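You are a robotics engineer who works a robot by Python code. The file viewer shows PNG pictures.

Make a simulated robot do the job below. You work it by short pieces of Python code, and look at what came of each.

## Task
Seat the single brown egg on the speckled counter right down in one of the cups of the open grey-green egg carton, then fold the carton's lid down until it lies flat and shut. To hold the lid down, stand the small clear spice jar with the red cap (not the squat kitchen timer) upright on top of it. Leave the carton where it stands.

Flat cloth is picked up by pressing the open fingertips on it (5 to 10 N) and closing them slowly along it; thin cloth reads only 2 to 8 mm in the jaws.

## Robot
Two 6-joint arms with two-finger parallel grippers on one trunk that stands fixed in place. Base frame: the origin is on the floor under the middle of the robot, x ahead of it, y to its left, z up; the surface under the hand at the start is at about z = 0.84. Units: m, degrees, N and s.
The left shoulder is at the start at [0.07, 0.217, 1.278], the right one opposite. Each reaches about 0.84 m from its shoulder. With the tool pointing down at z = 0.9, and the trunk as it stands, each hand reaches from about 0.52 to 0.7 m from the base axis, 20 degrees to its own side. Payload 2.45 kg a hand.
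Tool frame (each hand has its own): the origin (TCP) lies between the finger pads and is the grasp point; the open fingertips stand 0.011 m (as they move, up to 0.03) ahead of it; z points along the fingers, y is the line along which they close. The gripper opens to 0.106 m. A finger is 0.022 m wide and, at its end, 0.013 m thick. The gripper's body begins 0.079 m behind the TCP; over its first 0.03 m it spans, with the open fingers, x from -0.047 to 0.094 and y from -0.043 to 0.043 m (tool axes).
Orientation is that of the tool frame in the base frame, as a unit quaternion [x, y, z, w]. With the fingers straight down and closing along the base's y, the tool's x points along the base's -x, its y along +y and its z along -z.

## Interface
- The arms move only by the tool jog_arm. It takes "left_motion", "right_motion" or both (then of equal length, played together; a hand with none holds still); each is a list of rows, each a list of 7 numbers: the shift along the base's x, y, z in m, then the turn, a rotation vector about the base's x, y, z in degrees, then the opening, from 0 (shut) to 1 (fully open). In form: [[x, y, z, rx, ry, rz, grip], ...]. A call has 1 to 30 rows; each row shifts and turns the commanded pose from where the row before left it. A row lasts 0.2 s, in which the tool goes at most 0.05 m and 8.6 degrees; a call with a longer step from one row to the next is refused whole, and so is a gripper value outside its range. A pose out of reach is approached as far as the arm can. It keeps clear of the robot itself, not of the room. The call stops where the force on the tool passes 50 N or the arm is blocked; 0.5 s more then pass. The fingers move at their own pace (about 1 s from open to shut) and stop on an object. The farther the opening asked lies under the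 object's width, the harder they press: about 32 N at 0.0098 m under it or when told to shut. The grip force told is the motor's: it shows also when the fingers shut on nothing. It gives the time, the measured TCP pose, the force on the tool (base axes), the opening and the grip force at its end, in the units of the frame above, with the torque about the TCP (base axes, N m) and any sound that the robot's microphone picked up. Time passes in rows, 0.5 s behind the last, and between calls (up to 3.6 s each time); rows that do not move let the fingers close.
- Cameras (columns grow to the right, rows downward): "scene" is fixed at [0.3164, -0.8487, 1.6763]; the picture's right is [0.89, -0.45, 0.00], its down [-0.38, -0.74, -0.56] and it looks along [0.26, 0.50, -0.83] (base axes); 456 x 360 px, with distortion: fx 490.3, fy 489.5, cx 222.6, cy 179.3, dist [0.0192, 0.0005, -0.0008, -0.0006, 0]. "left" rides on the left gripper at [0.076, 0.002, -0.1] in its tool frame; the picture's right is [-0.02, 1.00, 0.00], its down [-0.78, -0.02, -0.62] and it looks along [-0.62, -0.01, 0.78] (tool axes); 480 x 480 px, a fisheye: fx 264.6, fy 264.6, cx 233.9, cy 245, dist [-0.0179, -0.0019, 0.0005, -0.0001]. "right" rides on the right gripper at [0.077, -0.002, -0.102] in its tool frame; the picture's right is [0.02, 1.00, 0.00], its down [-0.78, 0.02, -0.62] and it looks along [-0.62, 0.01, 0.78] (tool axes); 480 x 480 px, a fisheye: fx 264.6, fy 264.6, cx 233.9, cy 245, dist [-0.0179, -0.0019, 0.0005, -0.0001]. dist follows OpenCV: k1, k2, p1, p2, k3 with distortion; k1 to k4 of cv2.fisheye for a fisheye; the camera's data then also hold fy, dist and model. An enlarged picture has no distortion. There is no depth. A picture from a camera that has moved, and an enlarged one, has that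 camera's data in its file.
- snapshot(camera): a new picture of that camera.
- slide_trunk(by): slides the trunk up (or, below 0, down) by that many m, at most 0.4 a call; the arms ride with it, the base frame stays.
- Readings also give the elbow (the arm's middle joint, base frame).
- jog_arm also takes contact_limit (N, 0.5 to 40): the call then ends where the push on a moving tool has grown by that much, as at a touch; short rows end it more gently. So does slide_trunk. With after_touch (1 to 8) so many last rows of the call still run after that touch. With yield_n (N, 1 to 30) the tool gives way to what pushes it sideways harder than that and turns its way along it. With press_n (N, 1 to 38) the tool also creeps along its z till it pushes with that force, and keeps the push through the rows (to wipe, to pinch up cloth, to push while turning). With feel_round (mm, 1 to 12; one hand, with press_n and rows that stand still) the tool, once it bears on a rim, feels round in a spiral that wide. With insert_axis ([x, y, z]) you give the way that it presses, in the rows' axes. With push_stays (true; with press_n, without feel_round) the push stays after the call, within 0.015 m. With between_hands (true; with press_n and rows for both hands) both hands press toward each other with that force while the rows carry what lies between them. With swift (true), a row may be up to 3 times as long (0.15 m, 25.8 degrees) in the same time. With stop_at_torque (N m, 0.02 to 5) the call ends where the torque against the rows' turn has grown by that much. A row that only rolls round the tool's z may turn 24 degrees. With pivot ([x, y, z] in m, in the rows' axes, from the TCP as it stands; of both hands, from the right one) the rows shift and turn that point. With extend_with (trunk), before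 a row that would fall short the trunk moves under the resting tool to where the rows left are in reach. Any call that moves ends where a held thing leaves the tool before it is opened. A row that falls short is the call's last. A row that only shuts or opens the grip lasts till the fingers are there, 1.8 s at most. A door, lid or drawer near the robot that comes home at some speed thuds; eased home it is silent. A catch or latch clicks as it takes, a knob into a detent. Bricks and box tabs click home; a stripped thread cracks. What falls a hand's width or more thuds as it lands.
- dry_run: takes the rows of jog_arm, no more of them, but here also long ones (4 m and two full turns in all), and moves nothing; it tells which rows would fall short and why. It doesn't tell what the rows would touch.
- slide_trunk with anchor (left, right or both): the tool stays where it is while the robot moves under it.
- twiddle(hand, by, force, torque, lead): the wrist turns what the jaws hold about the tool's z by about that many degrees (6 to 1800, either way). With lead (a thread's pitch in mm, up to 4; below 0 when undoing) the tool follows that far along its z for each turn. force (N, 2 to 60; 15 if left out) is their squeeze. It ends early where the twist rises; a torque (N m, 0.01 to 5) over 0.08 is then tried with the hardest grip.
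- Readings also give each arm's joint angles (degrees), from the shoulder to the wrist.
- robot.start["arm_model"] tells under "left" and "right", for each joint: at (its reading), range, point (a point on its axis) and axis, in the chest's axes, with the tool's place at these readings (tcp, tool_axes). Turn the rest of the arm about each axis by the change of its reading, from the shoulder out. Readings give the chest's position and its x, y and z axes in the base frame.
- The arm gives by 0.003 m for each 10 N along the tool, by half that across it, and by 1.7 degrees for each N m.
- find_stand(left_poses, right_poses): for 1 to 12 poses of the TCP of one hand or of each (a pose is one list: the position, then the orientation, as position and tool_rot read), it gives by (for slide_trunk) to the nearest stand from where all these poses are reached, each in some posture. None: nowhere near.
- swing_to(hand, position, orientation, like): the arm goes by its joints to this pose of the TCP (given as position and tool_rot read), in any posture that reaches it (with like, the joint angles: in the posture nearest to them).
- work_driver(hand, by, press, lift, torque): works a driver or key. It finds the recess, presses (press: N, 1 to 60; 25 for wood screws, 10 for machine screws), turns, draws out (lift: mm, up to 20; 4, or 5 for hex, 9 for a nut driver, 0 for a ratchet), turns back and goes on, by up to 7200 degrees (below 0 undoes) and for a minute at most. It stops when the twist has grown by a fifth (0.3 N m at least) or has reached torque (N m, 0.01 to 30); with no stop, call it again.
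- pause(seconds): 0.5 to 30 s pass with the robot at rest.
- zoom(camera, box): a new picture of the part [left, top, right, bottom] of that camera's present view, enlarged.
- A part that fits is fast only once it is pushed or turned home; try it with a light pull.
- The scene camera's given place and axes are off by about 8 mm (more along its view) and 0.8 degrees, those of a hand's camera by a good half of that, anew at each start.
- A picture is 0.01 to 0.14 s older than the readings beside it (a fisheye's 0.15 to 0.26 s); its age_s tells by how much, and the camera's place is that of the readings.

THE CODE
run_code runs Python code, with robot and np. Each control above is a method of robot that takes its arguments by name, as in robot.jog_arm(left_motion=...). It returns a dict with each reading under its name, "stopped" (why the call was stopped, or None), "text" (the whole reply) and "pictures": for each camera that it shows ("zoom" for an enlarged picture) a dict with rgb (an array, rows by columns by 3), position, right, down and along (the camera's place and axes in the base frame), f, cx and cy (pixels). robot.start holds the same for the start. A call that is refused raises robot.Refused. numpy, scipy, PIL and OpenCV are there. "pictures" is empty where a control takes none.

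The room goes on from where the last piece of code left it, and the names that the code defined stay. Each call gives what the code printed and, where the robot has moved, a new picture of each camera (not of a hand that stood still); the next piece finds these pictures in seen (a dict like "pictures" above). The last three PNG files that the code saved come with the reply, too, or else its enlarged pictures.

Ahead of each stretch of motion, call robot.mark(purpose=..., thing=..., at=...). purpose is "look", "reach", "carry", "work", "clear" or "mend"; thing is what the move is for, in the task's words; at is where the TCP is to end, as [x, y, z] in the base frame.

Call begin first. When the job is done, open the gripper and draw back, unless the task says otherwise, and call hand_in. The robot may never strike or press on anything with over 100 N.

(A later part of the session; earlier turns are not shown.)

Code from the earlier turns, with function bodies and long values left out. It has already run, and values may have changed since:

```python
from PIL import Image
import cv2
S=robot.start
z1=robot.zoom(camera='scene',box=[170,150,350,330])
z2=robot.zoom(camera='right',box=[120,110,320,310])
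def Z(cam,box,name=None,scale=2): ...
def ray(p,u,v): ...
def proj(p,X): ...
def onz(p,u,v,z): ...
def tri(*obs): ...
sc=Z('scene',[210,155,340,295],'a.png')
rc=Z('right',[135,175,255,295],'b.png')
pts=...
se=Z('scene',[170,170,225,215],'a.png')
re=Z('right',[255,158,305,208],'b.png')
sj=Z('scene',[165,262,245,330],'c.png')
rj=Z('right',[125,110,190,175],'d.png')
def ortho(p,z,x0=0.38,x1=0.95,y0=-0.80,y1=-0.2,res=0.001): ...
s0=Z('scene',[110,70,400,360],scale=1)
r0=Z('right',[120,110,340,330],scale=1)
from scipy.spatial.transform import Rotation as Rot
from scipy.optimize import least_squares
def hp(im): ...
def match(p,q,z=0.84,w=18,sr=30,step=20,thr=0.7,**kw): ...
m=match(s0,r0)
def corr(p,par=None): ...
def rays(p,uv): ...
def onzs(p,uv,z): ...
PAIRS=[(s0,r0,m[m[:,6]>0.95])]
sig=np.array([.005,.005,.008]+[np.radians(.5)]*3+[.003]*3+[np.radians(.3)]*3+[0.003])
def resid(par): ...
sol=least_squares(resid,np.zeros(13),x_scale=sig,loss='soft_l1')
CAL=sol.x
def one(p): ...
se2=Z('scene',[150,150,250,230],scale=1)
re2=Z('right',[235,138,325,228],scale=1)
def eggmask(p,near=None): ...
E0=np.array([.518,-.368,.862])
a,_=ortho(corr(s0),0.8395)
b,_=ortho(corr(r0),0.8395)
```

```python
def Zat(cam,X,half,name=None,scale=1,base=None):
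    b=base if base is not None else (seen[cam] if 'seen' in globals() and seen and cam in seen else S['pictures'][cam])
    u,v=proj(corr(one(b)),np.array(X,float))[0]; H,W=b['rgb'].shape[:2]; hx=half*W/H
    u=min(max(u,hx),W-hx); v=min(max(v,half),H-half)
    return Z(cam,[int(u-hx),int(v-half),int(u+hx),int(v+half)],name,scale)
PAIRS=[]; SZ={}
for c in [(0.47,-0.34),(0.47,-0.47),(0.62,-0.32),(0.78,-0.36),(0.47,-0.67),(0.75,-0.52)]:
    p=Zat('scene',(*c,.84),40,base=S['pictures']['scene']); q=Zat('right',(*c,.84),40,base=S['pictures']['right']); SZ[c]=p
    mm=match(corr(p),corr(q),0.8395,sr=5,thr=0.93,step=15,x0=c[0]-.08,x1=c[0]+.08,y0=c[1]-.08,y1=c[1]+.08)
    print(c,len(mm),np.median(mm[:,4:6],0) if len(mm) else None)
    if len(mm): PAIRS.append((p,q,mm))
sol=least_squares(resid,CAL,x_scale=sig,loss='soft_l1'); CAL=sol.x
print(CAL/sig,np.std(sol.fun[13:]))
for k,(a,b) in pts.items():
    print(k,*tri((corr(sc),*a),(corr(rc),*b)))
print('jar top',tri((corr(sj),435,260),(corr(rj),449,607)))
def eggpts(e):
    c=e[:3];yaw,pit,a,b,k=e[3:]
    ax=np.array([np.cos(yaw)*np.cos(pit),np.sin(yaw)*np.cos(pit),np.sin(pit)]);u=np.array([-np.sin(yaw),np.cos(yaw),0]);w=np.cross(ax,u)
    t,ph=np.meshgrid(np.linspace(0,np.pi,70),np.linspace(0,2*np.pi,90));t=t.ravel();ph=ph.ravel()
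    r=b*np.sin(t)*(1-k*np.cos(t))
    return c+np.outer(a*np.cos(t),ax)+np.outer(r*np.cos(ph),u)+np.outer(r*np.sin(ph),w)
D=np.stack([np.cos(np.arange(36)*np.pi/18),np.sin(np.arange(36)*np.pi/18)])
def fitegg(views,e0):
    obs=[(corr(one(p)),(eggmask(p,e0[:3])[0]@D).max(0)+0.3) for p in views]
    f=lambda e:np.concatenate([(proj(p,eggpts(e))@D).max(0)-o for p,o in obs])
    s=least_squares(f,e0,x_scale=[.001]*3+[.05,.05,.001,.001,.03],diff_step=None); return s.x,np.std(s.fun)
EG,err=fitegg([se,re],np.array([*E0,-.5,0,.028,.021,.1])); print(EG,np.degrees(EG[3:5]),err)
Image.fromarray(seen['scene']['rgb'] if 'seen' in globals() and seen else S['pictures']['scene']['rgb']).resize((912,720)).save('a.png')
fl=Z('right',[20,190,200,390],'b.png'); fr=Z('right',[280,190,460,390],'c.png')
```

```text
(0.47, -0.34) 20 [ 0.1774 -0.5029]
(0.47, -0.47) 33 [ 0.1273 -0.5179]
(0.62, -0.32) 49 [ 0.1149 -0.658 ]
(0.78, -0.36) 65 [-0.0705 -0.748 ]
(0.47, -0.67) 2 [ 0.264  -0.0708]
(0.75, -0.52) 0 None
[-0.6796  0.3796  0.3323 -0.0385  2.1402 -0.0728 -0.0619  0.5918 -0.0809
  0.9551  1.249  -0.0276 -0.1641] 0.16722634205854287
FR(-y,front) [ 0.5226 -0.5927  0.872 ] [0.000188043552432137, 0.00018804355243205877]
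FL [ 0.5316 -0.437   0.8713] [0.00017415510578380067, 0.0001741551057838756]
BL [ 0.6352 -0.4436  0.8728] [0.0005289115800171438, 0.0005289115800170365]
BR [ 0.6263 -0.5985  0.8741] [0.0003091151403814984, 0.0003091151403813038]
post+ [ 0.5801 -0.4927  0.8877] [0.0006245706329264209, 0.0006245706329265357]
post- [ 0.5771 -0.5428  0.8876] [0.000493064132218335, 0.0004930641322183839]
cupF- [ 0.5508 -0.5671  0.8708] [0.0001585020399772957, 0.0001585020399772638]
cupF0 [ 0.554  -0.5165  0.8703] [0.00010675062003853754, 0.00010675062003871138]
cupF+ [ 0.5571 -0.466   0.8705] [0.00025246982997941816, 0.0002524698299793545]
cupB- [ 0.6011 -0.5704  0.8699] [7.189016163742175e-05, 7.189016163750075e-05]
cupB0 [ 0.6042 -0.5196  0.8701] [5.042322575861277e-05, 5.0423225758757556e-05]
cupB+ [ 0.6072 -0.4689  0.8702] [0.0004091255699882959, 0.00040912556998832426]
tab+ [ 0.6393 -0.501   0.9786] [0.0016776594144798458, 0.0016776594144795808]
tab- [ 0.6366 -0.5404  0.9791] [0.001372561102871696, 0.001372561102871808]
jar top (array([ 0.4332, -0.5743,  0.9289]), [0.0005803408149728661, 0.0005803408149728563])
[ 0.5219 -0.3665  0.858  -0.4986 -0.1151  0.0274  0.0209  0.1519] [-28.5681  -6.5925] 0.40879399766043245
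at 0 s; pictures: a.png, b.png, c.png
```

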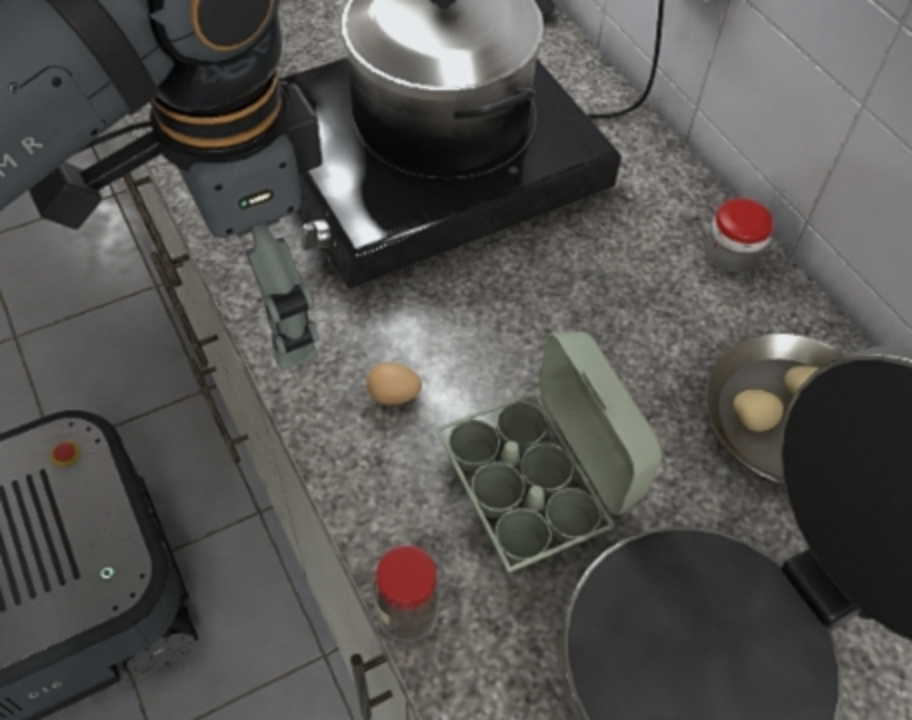

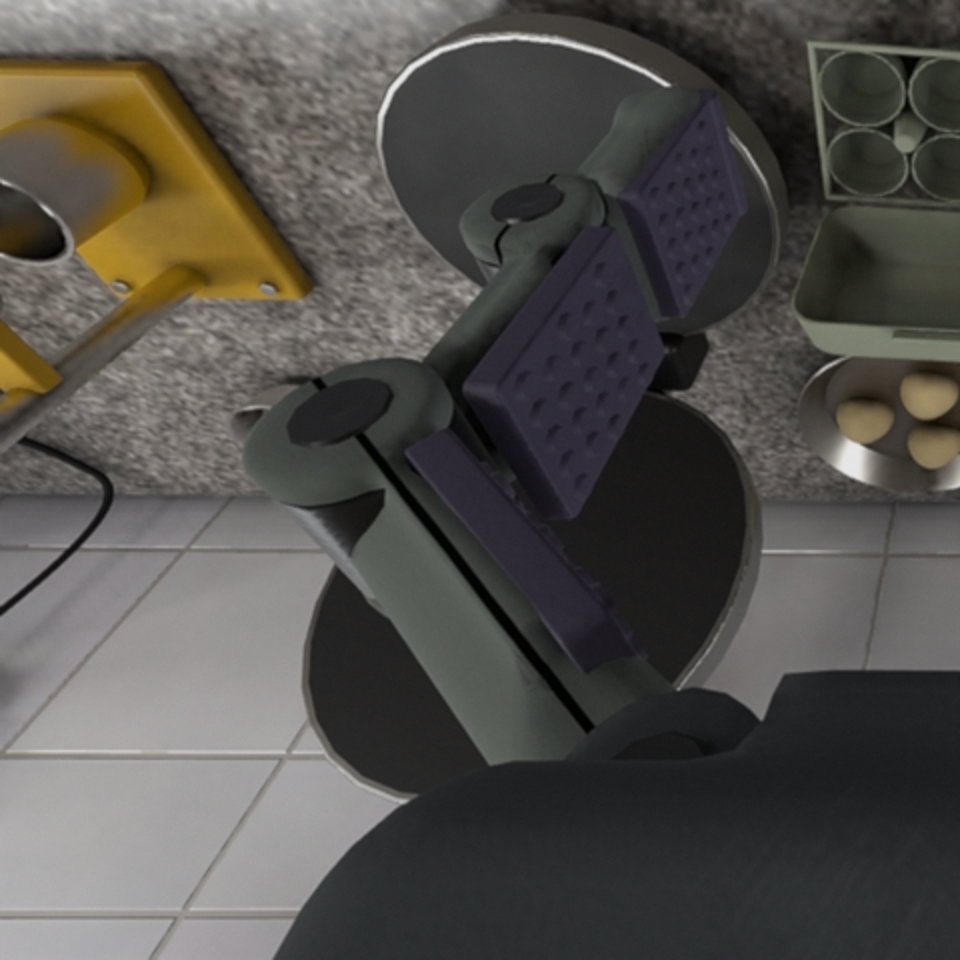

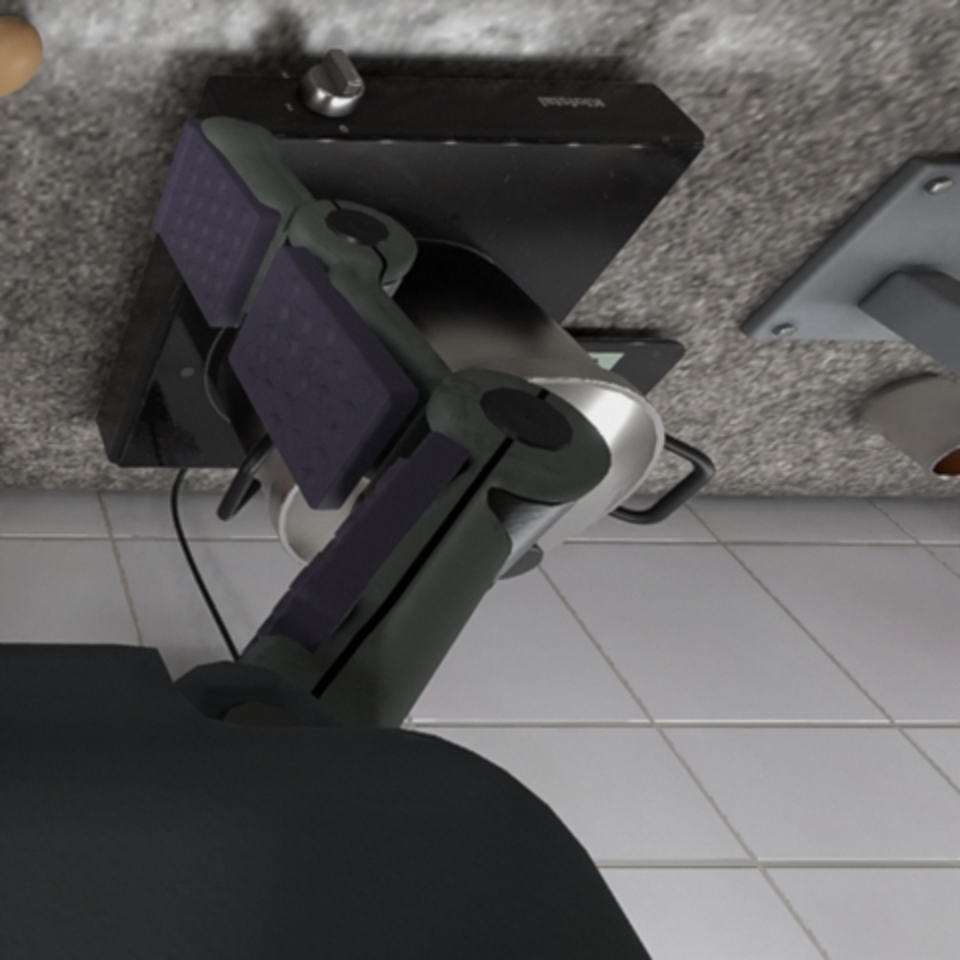

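```python
AM=S['arm_model']['right']; CH=np.array(S['chest position']); CA=np.array(S['chest axes']).T
def fk(q,full=False):
    R=np.eye(3);t=np.zeros(3);P=[]
    for i in range(7):
        p=np.array(AM['point'][i]);a=np.array(AM['axis'][i]);P.append(CH+CA@(R@p+t))
        if np.linalg.norm(a)<.5: continue
        Ri=Rot.from_rotvec(a/np.linalg.norm(a)*np.radians(q[i]-AM['at'][i])).as_matrix()
        t=t+R@(p-Ri@p);R=R@Ri
    o=(CH+CA@(R@np.array(AM['tcp'])+t),CA@R@np.array(AM['tool_axes']).T)
    return o+(np.array(P),) if full else o
IDX=[0,1,3,4,5,6]; RG=np.array(AM['range'])[IDX]
def ik(p,R,q0):
    def f(x):
        q=np.zeros(7);q[IDX]=x;pp,RR=fk(q)
        return np.r_[(pp-p)*1000,np.degrees(Rot.from_matrix(RR@R.as_matrix().T).as_rotvec())*3]
    s=least_squares(f,np.clip(np.array(q0)[IDX],RG[:,0]+.01,RG[:,1]-.01),bounds=(RG[:,0],RG[:,1]));q=np.zeros(7);q[IDX]=s.x
    return q,np.linalg.norm(s.fun)
DOWN=Rot.from_quat([0,1,0,0])
def ori(yaw,tilt): # tilt>0: fingers point towards heading yaw (camera underneath)
    return Rot.from_euler('z',yaw,degrees=True)*Rot.from_euler('y',-tilt,degrees=True)*DOWN
from scipy.spatial.transform import Slerp
def trace(keys,q,n=6):
    for (p0,R0),(p1,R1) in zip(keys,keys[1:]):
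        sl=Slerp([0,1],Rot.concatenate([R0,R1]))
        for s in np.linspace(0,1,n+1)[1:]:
            q,e=ik(p0+(p1-p0)*s,sl(s),q);P=fk(q,True)[2]
            print(np.round(q[IDX]),round(e,1),'elb',np.round(P[3],2),'wr',np.round(P[5],2))
        print()
    return q
Rg=ori(-28.6,40); zg=Rg.apply([0,0,1]); print(zg)
pg=np.array([.517,-.365,.861])-0.018*zg
Rp=ori(86,-44); zp=Rp.apply([0,0,1]); print(zp)
pp=np.array([.557,-.466,.886])-0.018*zp
q=trace([(np.array(S['right_position']),DOWN),(pg-0.09*zg,Rg),(pg,Rg),(pg+[0,0,.08],Rg),(pp+[0,0,.08],Rp),(pp,Rp)],S['right_joint angles'],5)
```

```text
[ 0.5644 -0.3077 -0.766 ]
[-0.0485 -0.693  -0.7193]
[  14.   90.  113.   91. -100.   28.] 11.8 elb [ 0.1  -0.51  1.29] wr [ 0.4  -0.42  1.36]
[  5.  90. 121.  80. -88.  43.] 17.7 elb [ 0.1  -0.51  1.28] wr [ 0.39 -0.37  1.3 ]
[ -7.  90. 129.  64. -77.  60.] 12.6 elb [ 0.1  -0.51  1.27] wr [ 0.37 -0.33  1.24]
[-12.  65. 133.  34. -83.  61.] 0.0 elb [ 0.07 -0.49  1.15] wr [ 0.34 -0.31  1.18]
[-13.  25. 130.  -1. -83.  42.] 0.0 elb [ 0.04 -0.34  1.01] wr [ 0.33 -0.26  1.11]

[-12.  24. 126.  -1. -81.  41.] 0.0 elb [ 0.04 -0.34  1.01] wr [ 0.34 -0.27  1.1 ]
[-11.  23. 123.  -2. -78.  40.] 0.0 elb [ 0.05 -0.34  1.  ] wr [ 0.35 -0.28  1.08]
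[-10.  23. 119.  -2. -75.  39.] 0.0 elb [ 0.05 -0.33  1.  ] wr [ 0.36 -0.28  1.07]
[ -9.  22. 115.  -2. -73.  39.] 0.0 elb [ 0.06 -0.33  1.  ] wr [ 0.37 -0.29  1.05]
[ -7.  21. 111.  -2. -70.  38.] 0.0 elb [ 0.06 -0.32  1.  ] wr [ 0.38 -0.29  1.04]

[ -7.  22. 113.  -1. -73.  38.] 0.0 elb [ 0.07 -0.33  1.  ] wr [ 0.38 -0.29  1.06]
[ -6.  24. 115.   0. -75.  38.] 0.0 elb [ 0.07 -0.34  1.  ] wr [ 0.38 -0.29  1.07]
[ -5.  25. 117.   2. -78.  39.] 0.0 elb [ 0.08 -0.34  1.01] wr [ 0.38 -0.29  1.09]
[ -4.  27. 119.   3. -81.  39.] 0.0 elb [ 0.08 -0.35  1.01] wr [ 0.38 -0.29  1.11]
[ -3.  28. 120.   5. -83.  40.] 0.0 elb [ 0.09 -0.36  1.02] wr [ 0.38 -0.29  1.12]

[  7.  30. 113.  12. -94.  12.] 0.0 elb [ 0.13 -0.36  1.03] wr [ 0.43 -0.32  1.15]
[  18.   25.  102.    6. -105.  -19.] 0.0 elb [ 0.18 -0.34  1.03] wr [ 0.47 -0.33  1.16]
[  26.   20.   92.   -7. -110.  -50.] 0.0 elb [ 0.22 -0.32  1.04] wr [ 0.52 -0.32  1.16]
[  32.   15.   82.  -22. -109.  -78.] 0.0 elb [ 0.25 -0.3   1.05] wr [ 0.55 -0.31  1.15]
[  34.   12.   76.  -35. -105. -103.] 0.0 elb [ 0.26 -0.28  1.05] wr [ 0.57 -0.3   1.14]

[  33.   12.   74.  -35. -103. -102.] 0.0 elb [ 0.25 -0.28  1.05] wr [ 0.57 -0.3   1.12]
[  32.   12.   72.  -35. -101. -100.] 0.0 elb [ 0.25 -0.28  1.05] wr [ 0.57 -0.3   1.1 ]
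[ 32.  11.  70. -35. -99. -99.] 0.0 elb [ 0.25 -0.28  1.05] wr [ 0.57 -0.3   1.09]
[ 31.  11.  68. -35. -97. -97.] 0.0 elb [ 0.25 -0.27  1.04] wr [ 0.57 -0.3   1.07]
[ 31.  11.  66. -35. -95. -95.] 0.0 elb [ 0.25 -0.27  1.04] wr [ 0.57 -0.3   1.06]
at 0 s; pictures: none, as the robot has not moved
```

```python
def rows_to(p0,R0,p1,R1,g0,g1,v=0.035,w=7.0,ease=True,n=None):
    p0=np.array(p0,float);p1=np.array(p1,float);rv=np.degrees((R1*R0.inv()).as_rotvec())
    if n is None: n=max(1,int(np.ceil(max(np.linalg.norm(p1-p0)/v,np.linalg.norm(rv)/w))))
    t=np.linspace(0,1,n+1); s=t-0.2*np.sin(2*np.pi*t)/(2*np.pi) if ease else t
    return [[*((p1-p0)*d),*(rv*d),g0+(g1-g0)*tt] for d,tt in zip(np.diff(s),t[1:])]
def L(rows): return [[float(x) for x in r] for r in rows]
pre=pg-0.10*zg
qpre,e=ik(pre,Rg,[-13,25,0,130,0,-83,42]); print(pre,qpre,e)
q0=np.array(S['right_joint angles'])
for s in np.linspace(0,1,9):
    p,R=fk(q0+(qpre-q0)*s); print(p,R[:,2],p+R@[.094,0,-.1])
print(robot.dry_run(right_motion=L(rows_to(S['right_position'],DOWN,pre,Rg,1,.7)))['text'])
```

```text
[ 0.4504 -0.3287  0.9514] [-13.9241  25.6411   0.     131.9107  -0.8291 -84.8505  42.1874] 2.5773381575646985e-12
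[ 0.3948 -0.4556  1.1937] [ 0.0016 -0.0007 -1.    ] [ 0.3006 -0.4555  1.2935]
[ 0.4147 -0.4527  1.1343] [ 0.0365 -0.0584 -0.9976] [ 0.3171 -0.446   1.2306]
[ 0.4312 -0.4414  1.0808] [ 0.0943 -0.1028 -0.9902] [ 0.3282 -0.4293  1.1708]
[ 0.4443 -0.4234  1.0351] [ 0.17   -0.1344 -0.9762] [ 0.3348 -0.4065  1.1161]
[ 0.4538 -0.4011  0.9986] [ 0.2571 -0.1571 -0.9535] [ 0.3378 -0.3788  1.0685]
[ 0.4596 -0.3773  0.9723] [ 0.3483 -0.1775 -0.9204] [ 0.3382 -0.3483  1.0294]
[ 0.4613 -0.3554  0.9563] [ 0.4356 -0.2042 -0.8767] [ 0.3368 -0.3172  0.9996]
[ 0.4585 -0.3385  0.9498] [ 0.5106 -0.2455 -0.8241] [ 0.3343 -0.2881  0.9792]
[ 0.4504 -0.3287  0.9514] [ 0.5644 -0.3077 -0.766 ] [ 0.3307 -0.2635  0.9676]
right hand would fall short: row 1, 2, 3, 4, 5, 6, 7, 8 (row 1: the arm can't take that pose from this posture; short by 0.021 m and 4.0 degrees; another posture of the arm reaches the last pose; with extend_with the robot looks for a place from which the rows are in reach)
at 0 s; pictures: scene
```

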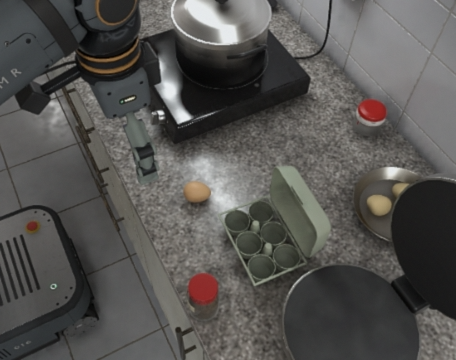

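```python
robot.mark(purpose='reach',thing='brown egg',at=[float(x) for x in pg])
r=robot.swing_to(hand='right',position=[float(x) for x in pre],orientation=[float(x) for x in Rg.as_quat()],like=[float(x) for x in qpre])
print(r['text'])
```

```text
t: 3.8
left_position: [0.4017, 0.338, 1.1922]
left_tool_rot: [0.0, 1.0, 0.0, 0.0]
left_wrist_force: [-0.2, 0.4, -0.2]
left_wrist_torque: [0.02, -0.02, 0.03]
left_gripper_width: 0.1059
left_gripper_force: 0.1
left_joint angles: [0.4, 137.5, 0.0, 116.8, 134.4, -71.0, 18.8]
left_elbow: [0.0958, 0.4206, 1.4948]
right_position: [0.4499, -0.3286, 0.9506]
right_tool_rot: [0.232, 0.911, -0.085, 0.331]
right_wrist_force: [-0.4, -0.1, -0.2]
right_wrist_torque: [0.01, 0.0, 0.0]
right_gripper_width: 0.1059
right_gripper_force: 0.0
right_joint angles: [-14.3, 26.4, 0.0, 132.5, -0.5, -85.0, 42.8]
right_elbow: [0.033, -0.3496, 1.012]
trunk travel left (down, up): [-0.75, 0.19]
chest position: [0.0016, -0.0, 1.2772]
chest axes: [[1.0, 0.0, -0.0017], [0.0, 1.0, -0.0003], [0.0017, 0.0003, 1.0]]
at 4 s; pictures: scene, right
```

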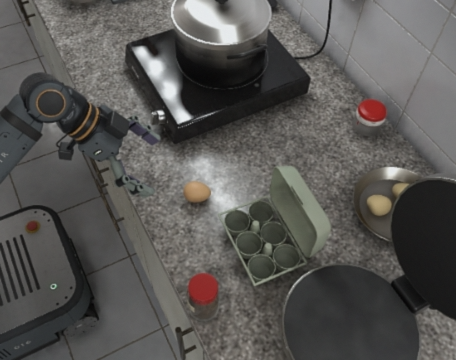

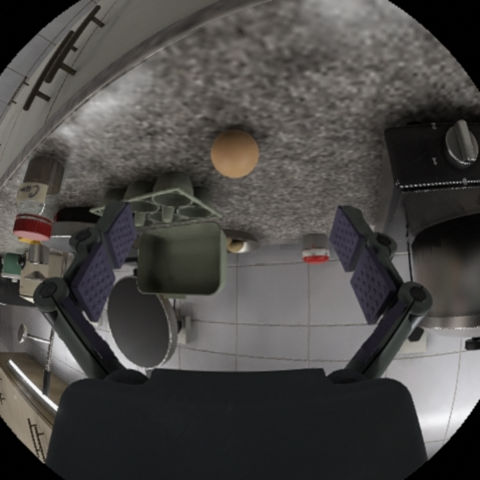

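```python
r1=r; B1=seen['right']
def addpairs(cs,half=70):
    for c in cs:
        p=SZ[c]; q=Zat('right',(*c,.84),half)
        mm=match(corr(p),corr(q),0.84+CAL[12],sr=14,thr=0.85,step=15,x0=c[0]-.08,x1=c[0]+.08,y0=c[1]-.08,y1=c[1]+.08)
        print(c,len(mm),np.median(mm[:,4:6],0) if len(mm) else None)
        if len(mm): PAIRS.append((p,q,mm))
addpairs([(0.47,-0.34),(0.47,-0.47),(0.62,-0.32)])
sol=least_squares(resid,CAL,x_scale=sig,loss='soft_l1'); CAL=sol.x
print(CAL/sig,np.std(sol.fun[13:]),0.84+CAL[12])
re3=Zat('right',E0,50,'a.png',2)
EG,err=fitegg([se,re,re3],EG); print(EG,np.degrees(EG[3:5]),err)
rc2=Z('right',[85,160,235,310],'b.png'); rj2=Z('right',[0,140,110,250],'c.png')
```

```text
(0.47, -0.34) 30 [-0.6565 -1.6154]
(0.47, -0.47) 29 [-0.4871 -1.9463]
(0.62, -0.32) 52 [ 1.1563 -1.4559]
[-0.618   0.401   0.8395  0.1804  2.4994  0.0848 -0.3316  1.3316  0.9963
  0.6352  1.3867  0.5169  0.4026] 0.20902023335050268 0.8412077773068299
[ 0.5254 -0.367   0.8593 -0.5238 -0.0183  0.0271  0.021   0.141 ] [-30.0131  -1.0512] 2.0928076850815454
at 4 s; pictures: a.png, b.png, c.png
```

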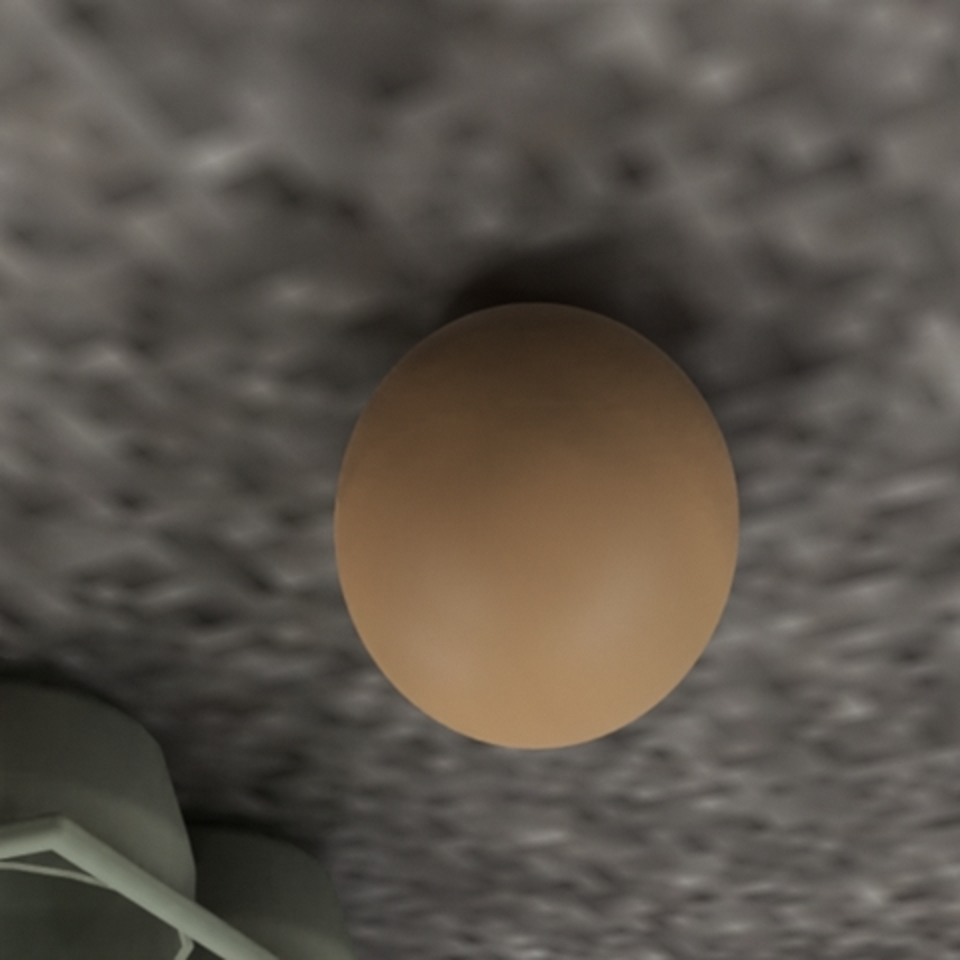

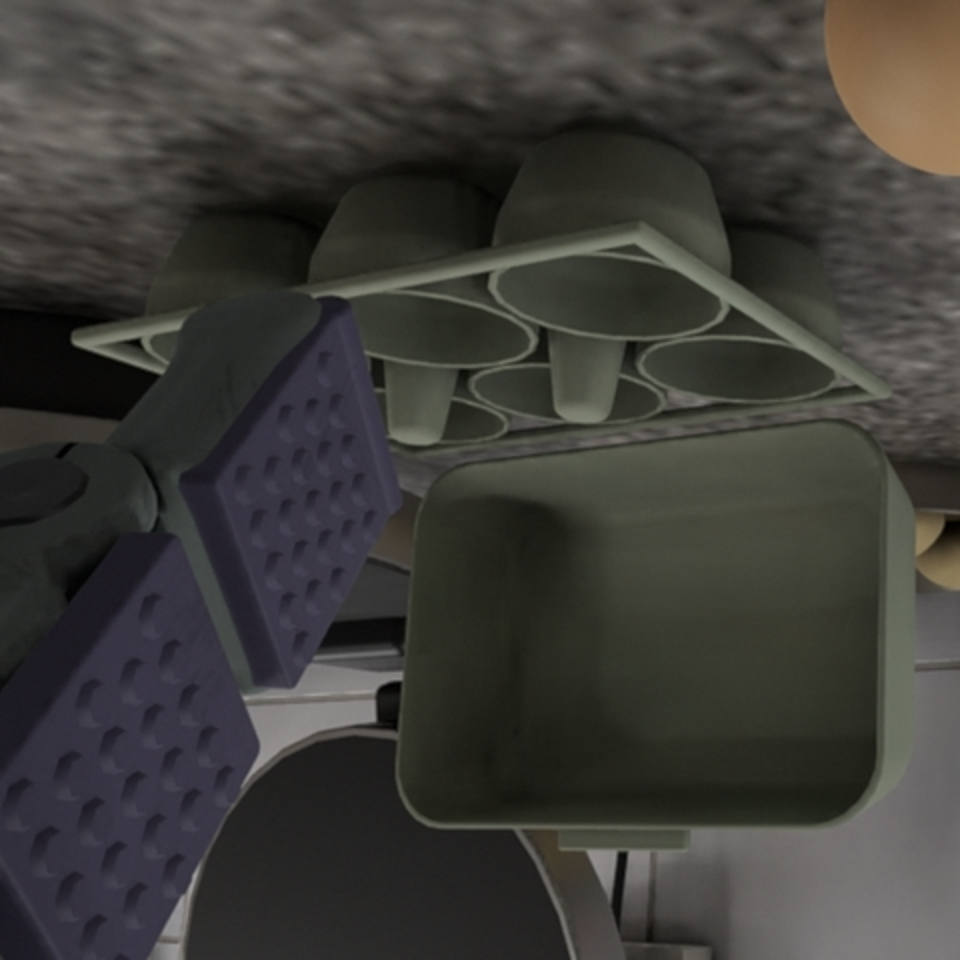

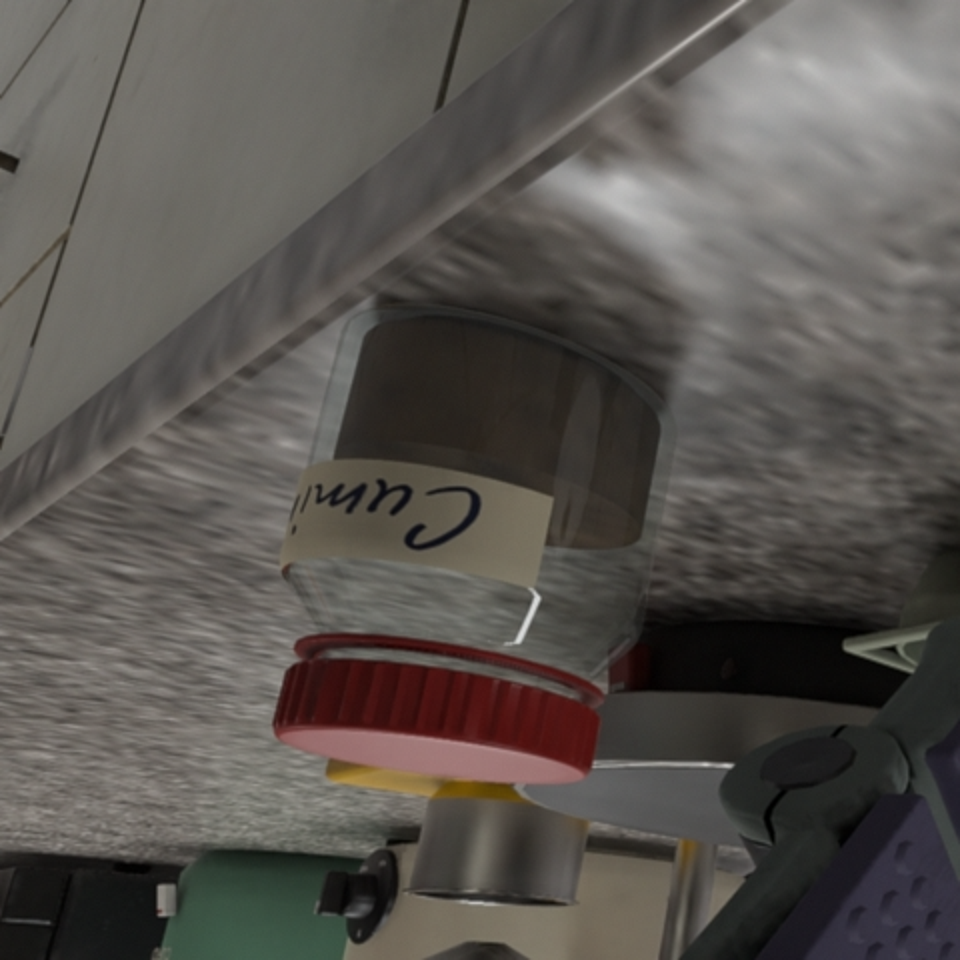

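```python
se3=Z('scene',[170,170,225,215],'a.png')
print(eggmask(se,E0)[1],eggmask(se3,E0)[1])
for vs in ([se3,re3],[se,re],[re,re3]):
    e,err=fitegg(vs,EG); print(e,np.degrees(e[3:5]),err)
p3={'FR(-y,front)':(72,337),'FL':(640,232),'BL':(891,395),'post+':(581,412),'post-':(415,436),'cupF+':(609,294),'cupB+':(738,370),'tab+':(686,850),'tab-':(559,850)}
for k,c in p3.items():
    a,b=pts[k]; print(k,*tri((corr(sc),*a),(corr(rc),*b),(corr(rc2),*c)))
print('jar top',tri((corr(sj),435,260),(corr(rj),449,607),(corr(rj2),433,756)))
im=re3['rgb'].copy()
for u,v in eggmask(re3,E0)[0].astype(int): im[v,u]=(0,255,0)
Image.fromarray(im).resize((960,960)).save('b.png')
sg=Z('scene',[50,90,190,210],'c.png')
```

```text
[219.8493 174.6928] [219.8466 174.7133]
[ 0.5253 -0.367   0.8594 -0.5391  0.0077  0.0273  0.0209  0.1361] [-30.886    0.4435] 2.4445734552210308
[ 0.5255 -0.3671  0.8597 -0.4983 -0.118   0.0272  0.0208  0.1523] [-28.55    -6.7606] 0.3952037426647455
[ 0.5252 -0.3668  0.8591 -0.5047  0.039   0.0268  0.021   0.1099] [-28.9144   2.2347] 2.3350241903355164
FR(-y,front) [ 0.5255 -0.592   0.8732] [0.0002355518471250449, 5.8154369451115526e-05, 0.00018049325127981382]
FL [ 0.5347 -0.4374  0.874 ] [0.00044360001704770515, 0.00023677616626576934, 0.0004151823144128611]
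BL [ 0.6383 -0.4437  0.8742] [0.0007099677670985461, 0.00032448062842964636, 0.0004209872058880051]
post+ [ 0.5833 -0.4926  0.8882] [0.000876452091546361, 0.0005143137032650266, 0.00043125176910209924]
post- [ 0.5802 -0.5424  0.8882] [0.0005072684710483503, 0.0005639977320930239, 0.00014853053745559721]
cupF+ [ 0.5601 -0.4662  0.8722] [0.00027310847726331214, 0.0002478467892175553, 3.658396596275419e-05]
cupB+ [ 0.6097 -0.4692  0.8728] [0.00039485105498116095, 0.0006017028906347906, 0.00025851658174963244]
tab+ [ 0.6395 -0.5016  0.9839] [0.0016795094931425418, 0.0028467330851516064, 0.0017530877848911872]
tab- [ 0.6368 -0.5406  0.9843] [0.0015713595526356465, 0.0025953329646026453, 0.0016938671239813395]
jar top (array([ 0.4364, -0.5737,  0.9301]), [0.0006558685474394115, 0.0003427437513864619, 0.00031669126816630684])
at 4 s; pictures: a.png, b.png, c.png
```

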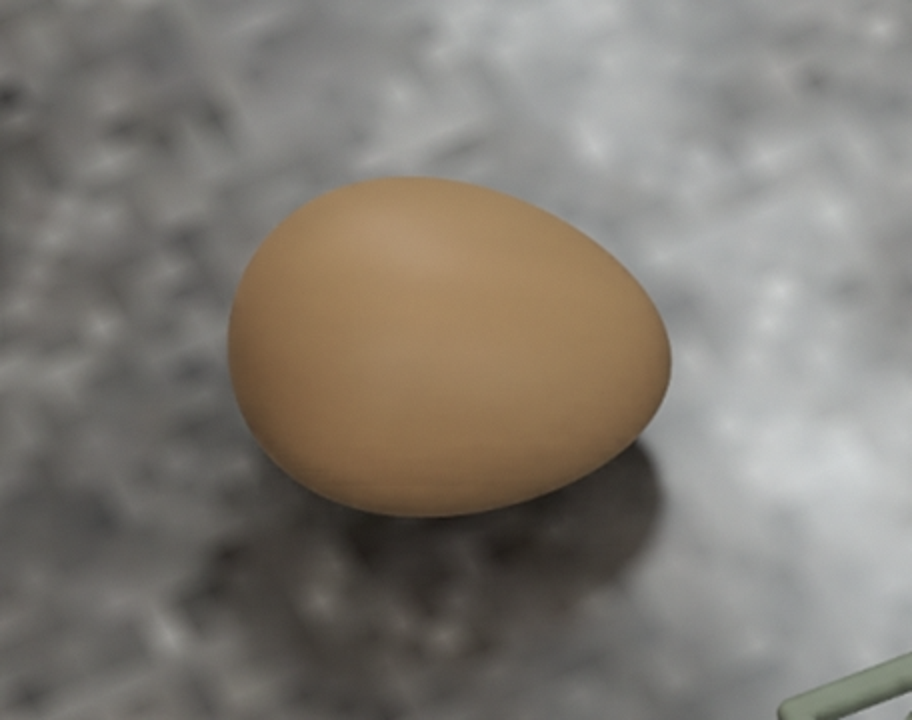

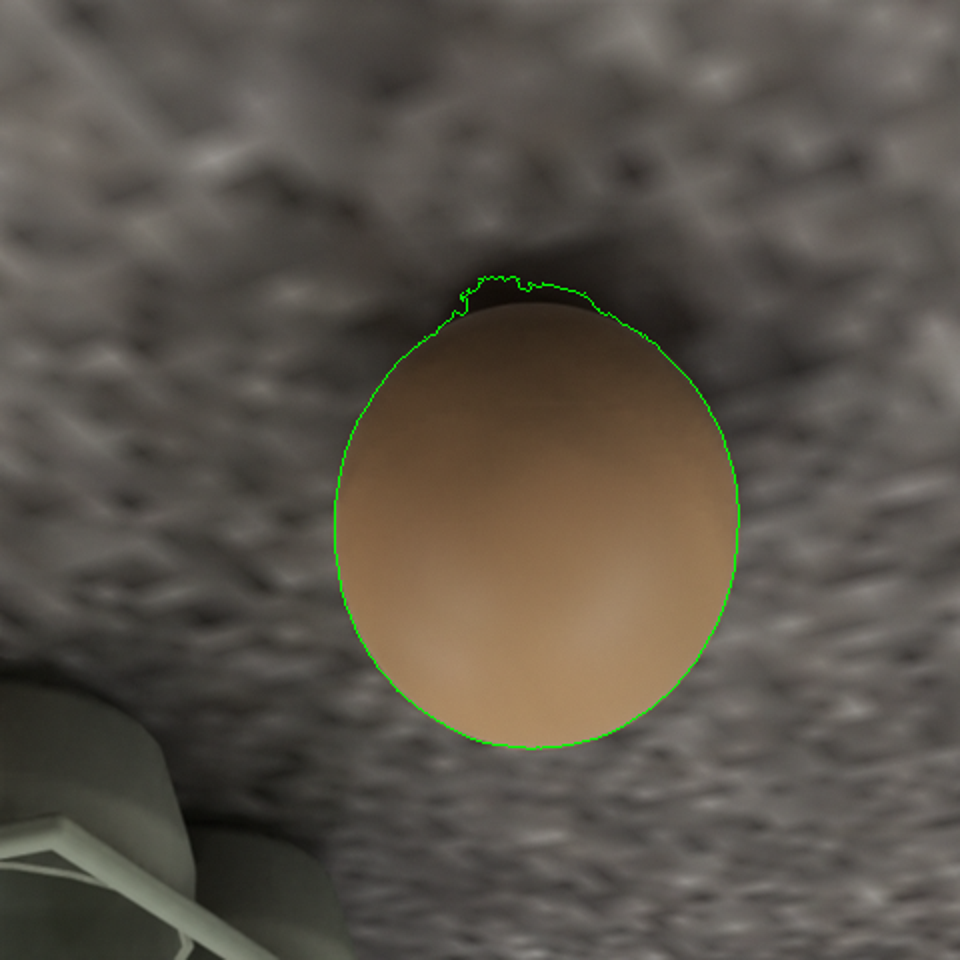

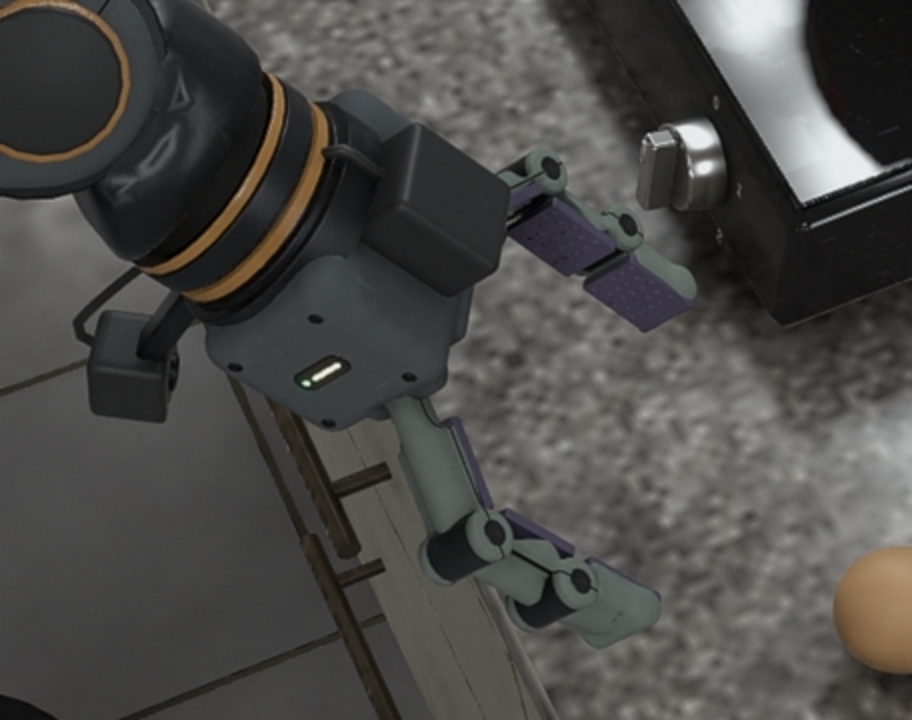

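```python
def tool(r): return np.array(r['right_position']),Rot.from_quat(r['right_tool_rot'])
def tool_ray(p,r,u,v):
    P,R=tool(r);o,d=ray(corr(p),u,v);return R.inv().apply(o-P),R.inv().apply(d)
def at_y(p,r,u,v,y):
    o,d=tool_ray(p,r,u,v);return o+d*(y-o[1])/d[1]
def at_x(p,r,u,v,x):
    o,d=tool_ray(p,r,u,v);return o+d*(x-o[0])/d[0]
for p,rr,uv,y in [(fl,S,(715,92),-.053),(fl,S,(747,211),-.053),(fl,S,(637,201),-.053),(fl,S,(681,315),-.053),(rc2,r1,(349,300),-.053),(rc2,r1,(401,505),-.053),(fr,S,(190,124),.053),(fr,S,(155,228),.053),(fr,S,(268,213),.053),(fr,S,(211,324),.053)]:
    print(at_y(p,rr,*uv,y))
P,R=tool(r1)
print(proj(corr(sg),P+R.apply([[-.011,.053,.011],[.011,.053,.011]])),' seen (692,303),(644,331); px per mm',sg['f']*2/0.9/1000)
print(R.inv().apply(np.array([.522,-.3652,.8602])-P))
```

```text
[ 0.0126 -0.053   0.0054]
[-0.0088 -0.053   0.0054]
[ 0.0133 -0.053  -0.0224]
[-0.0057 -0.053  -0.0219]
[ 0.0079 -0.053   0.0109]
[-0.0144 -0.053   0.0104]
[0.0093 0.053  0.01  ]
[-0.0129  0.053   0.0105]
[ 0.012   0.053  -0.0188]
[-0.011   0.053  -0.0167]
[[694.02   314.8286]
 [644.5419 341.6094]]  seen (692,303),(644,331); px per mm 3.264
[-0.0039  0.0025  0.1212]
at 4 s; pictures: none, as the robot has not moved
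```

```python
def show(r):
    print({k:r[k] for k in ('stopped','right_position','right_tool_rot','right_wrist_force','right_wrist_torque','right_gripper_width','right_gripper_force','right_joint angles')})
    for l in r['text'].splitlines():
        if not l.startswith(('left_','right_','chest','trunk','t:')): print('>>',l)
d=R.apply([-0.002,0.002,0.1212-0.019])
r=robot.jog_arm(right_motion=L(rows_to(P,R,P+d,R,1,0.55,n=7))); show(r); r2=r
g1=Z('right',[150,130,320,300],'a.png'); sg1=Z('scene',[140,145,235,220],'b.png')
```

```text
{'stopped': None, 'right_position': [0.5101, -0.3594, 0.8744], 'right_tool_rot': [0.232, 0.91, -0.082, 0.332], 'right_wrist_force': [0.6, 0.6, -0.4], 'right_wrist_torque': [-0.01, 0.0, -0.01], 'right_gripper_width': 0.0587, 'right_gripper_force': 0.0, 'right_joint angles': [-7.0, 21.4, 0.0, 111.1, -2.0, -70.0, 38.1]}
>> right joints allow a turn about the tool's z of: [130.0, -210.0]
at 6 s; pictures: scene, right, a.png, b.png
```

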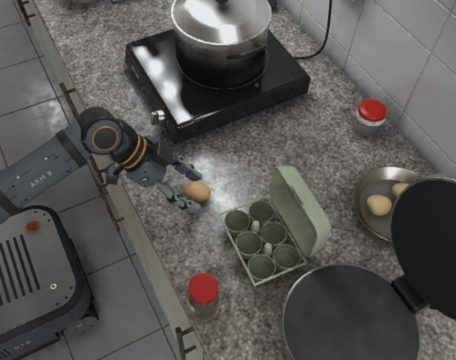

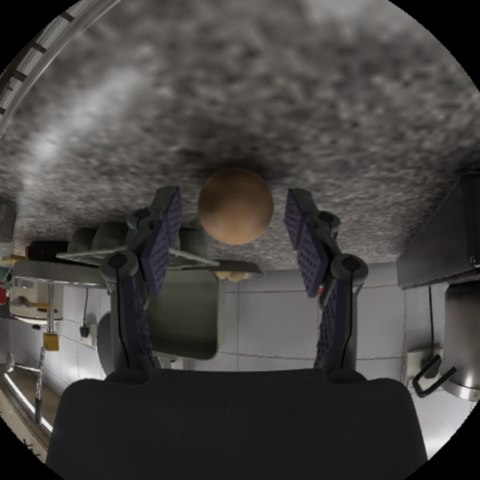

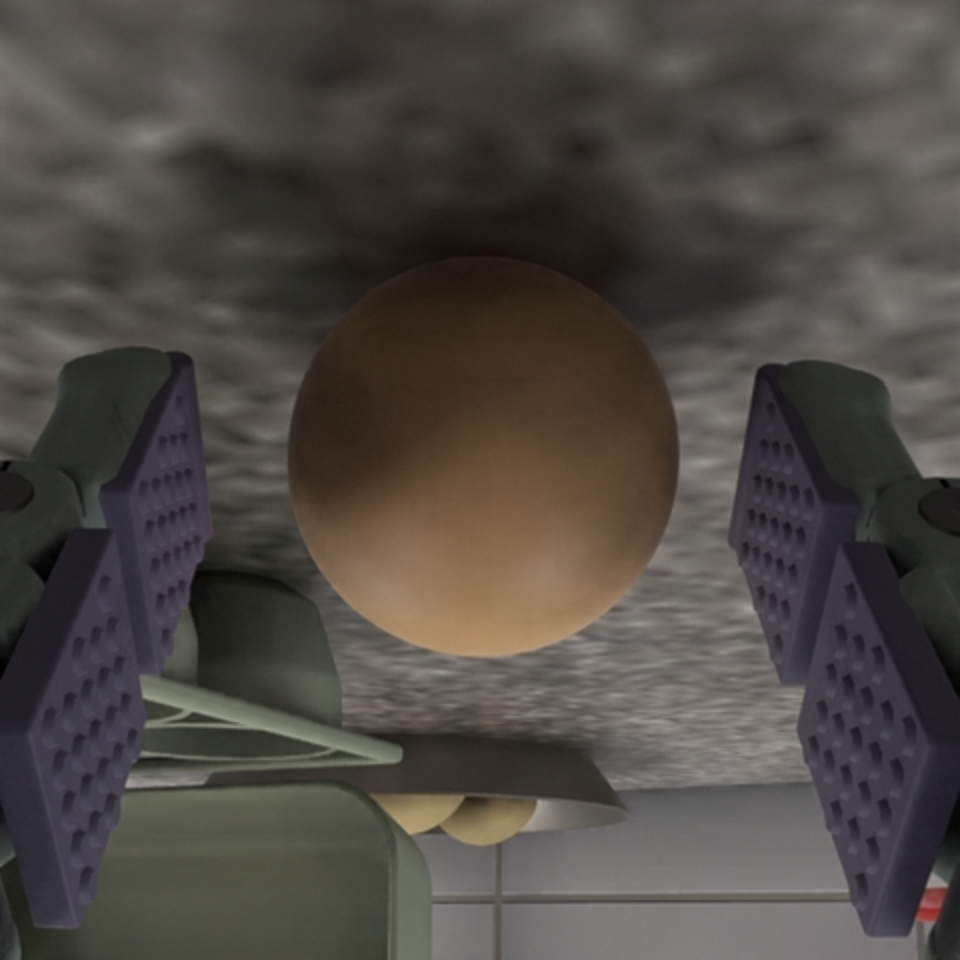

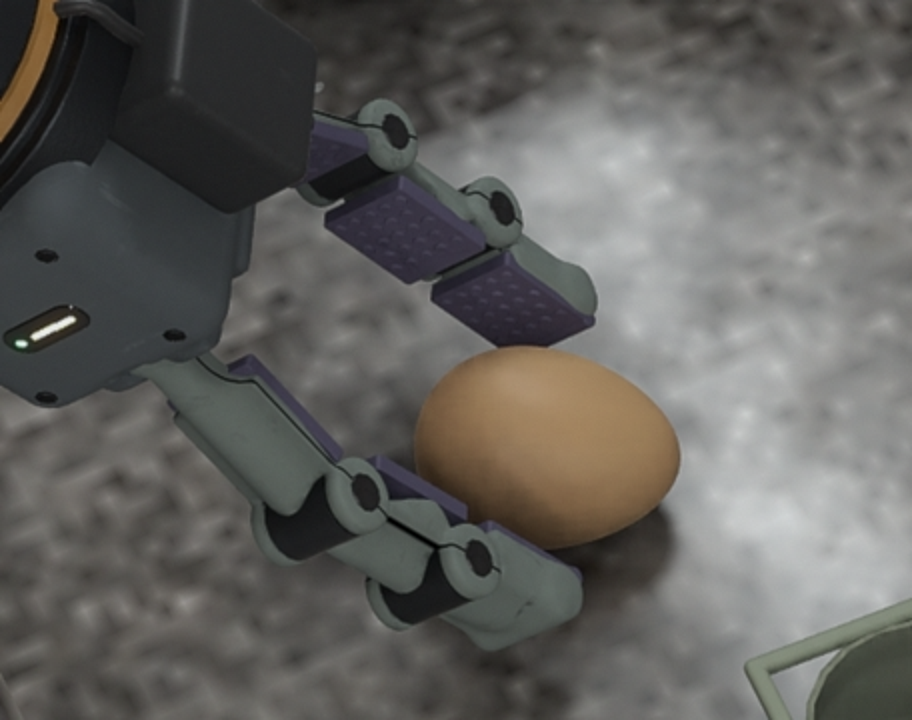

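```python
w=r2['right_gripper_width']/2
for uv,y in [((191,355),-w),((213,536),-w),((124,491),-w),((160,673),-w),((758,367),w),((729,542),w),((828,503),w),((783,684),w)]:
    print(at_y(g1,r2,*uv,y))
P,R=tool(r2)
print('egg widest in tool',R.inv().apply(np.array([.522,-.3652,.8602])-P))
EG,_=fitegg([se,re],EG)
uv=proj(corr(g1),eggpts(EG)); print(uv.min(0),uv.max(0),'seen 288..680, 256..657')
X,e=tri((corr(g1),729,542),(corr(sg1),594,322)); print('tip',R.inv().apply(X-P),e)
X,e=tri((corr(g1),828,503),(corr(sg1),431,298)); print('heel',R.inv().apply(X-P),e)
```

```text
[ 0.0122 -0.0294  0.0203]
[-0.0094 -0.0294  0.0205]
[ 0.0153 -0.0294 -0.0108]
[-0.0051 -0.0294 -0.0088]
[0.0084 0.0294 0.0278]
[-0.0138  0.0294  0.0278]
[ 0.0115  0.0294 -0.0047]
[-0.0102  0.0294 -0.003 ]
egg widest in tool [-0.001   0.0005  0.0194]
[285.235  266.3236] [690.0855 678.3035] seen 288..680, 256..657
tip [-0.0126  0.0294  0.0251] [0.0007265005236794047, 0.0007265005236793115]
heel [ 0.0092  0.0308 -0.0013] [0.0003255107804858182, 0.0003255107804857452]
at 6 s; pictures: none, as the robot has not moved
```

```python
d=R.apply([0.0025,0.0012,0.0028])
rows=[[*(d/2),0,0,0,0.50],[*(d/2),0,0,0,0.45],[0,0,0,0,0,0,0.405],[0,0,0,0,0,0,0.36]]
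r=robot.jog_arm(right_motion=L(rows)); show(r); r3=r
g2=Z('right',[170,150,300,280],'a.png'); sg2=Z('scene',[140,145,235,220],'b.png')
```

```text
{'stopped': None, 'right_position': [0.5105, -0.3608, 0.8705], 'right_tool_rot': [0.233, 0.911, -0.084, 0.33], 'right_wrist_force': [0.6, 0.2, -0.1], 'right_wrist_torque': [0.02, 0.0, 0.03], 'right_gripper_width': 0.0397, 'right_gripper_force': 2.6, 'right_joint angles': [-6.9, 20.8, 0.0, 110.2, -2.5, -69.4, 37.8]}
>> right joints allow a turn about the tool's z of: [130.0, -210.0]
at 7 s; pictures: scene, right, a.png, b.png
```

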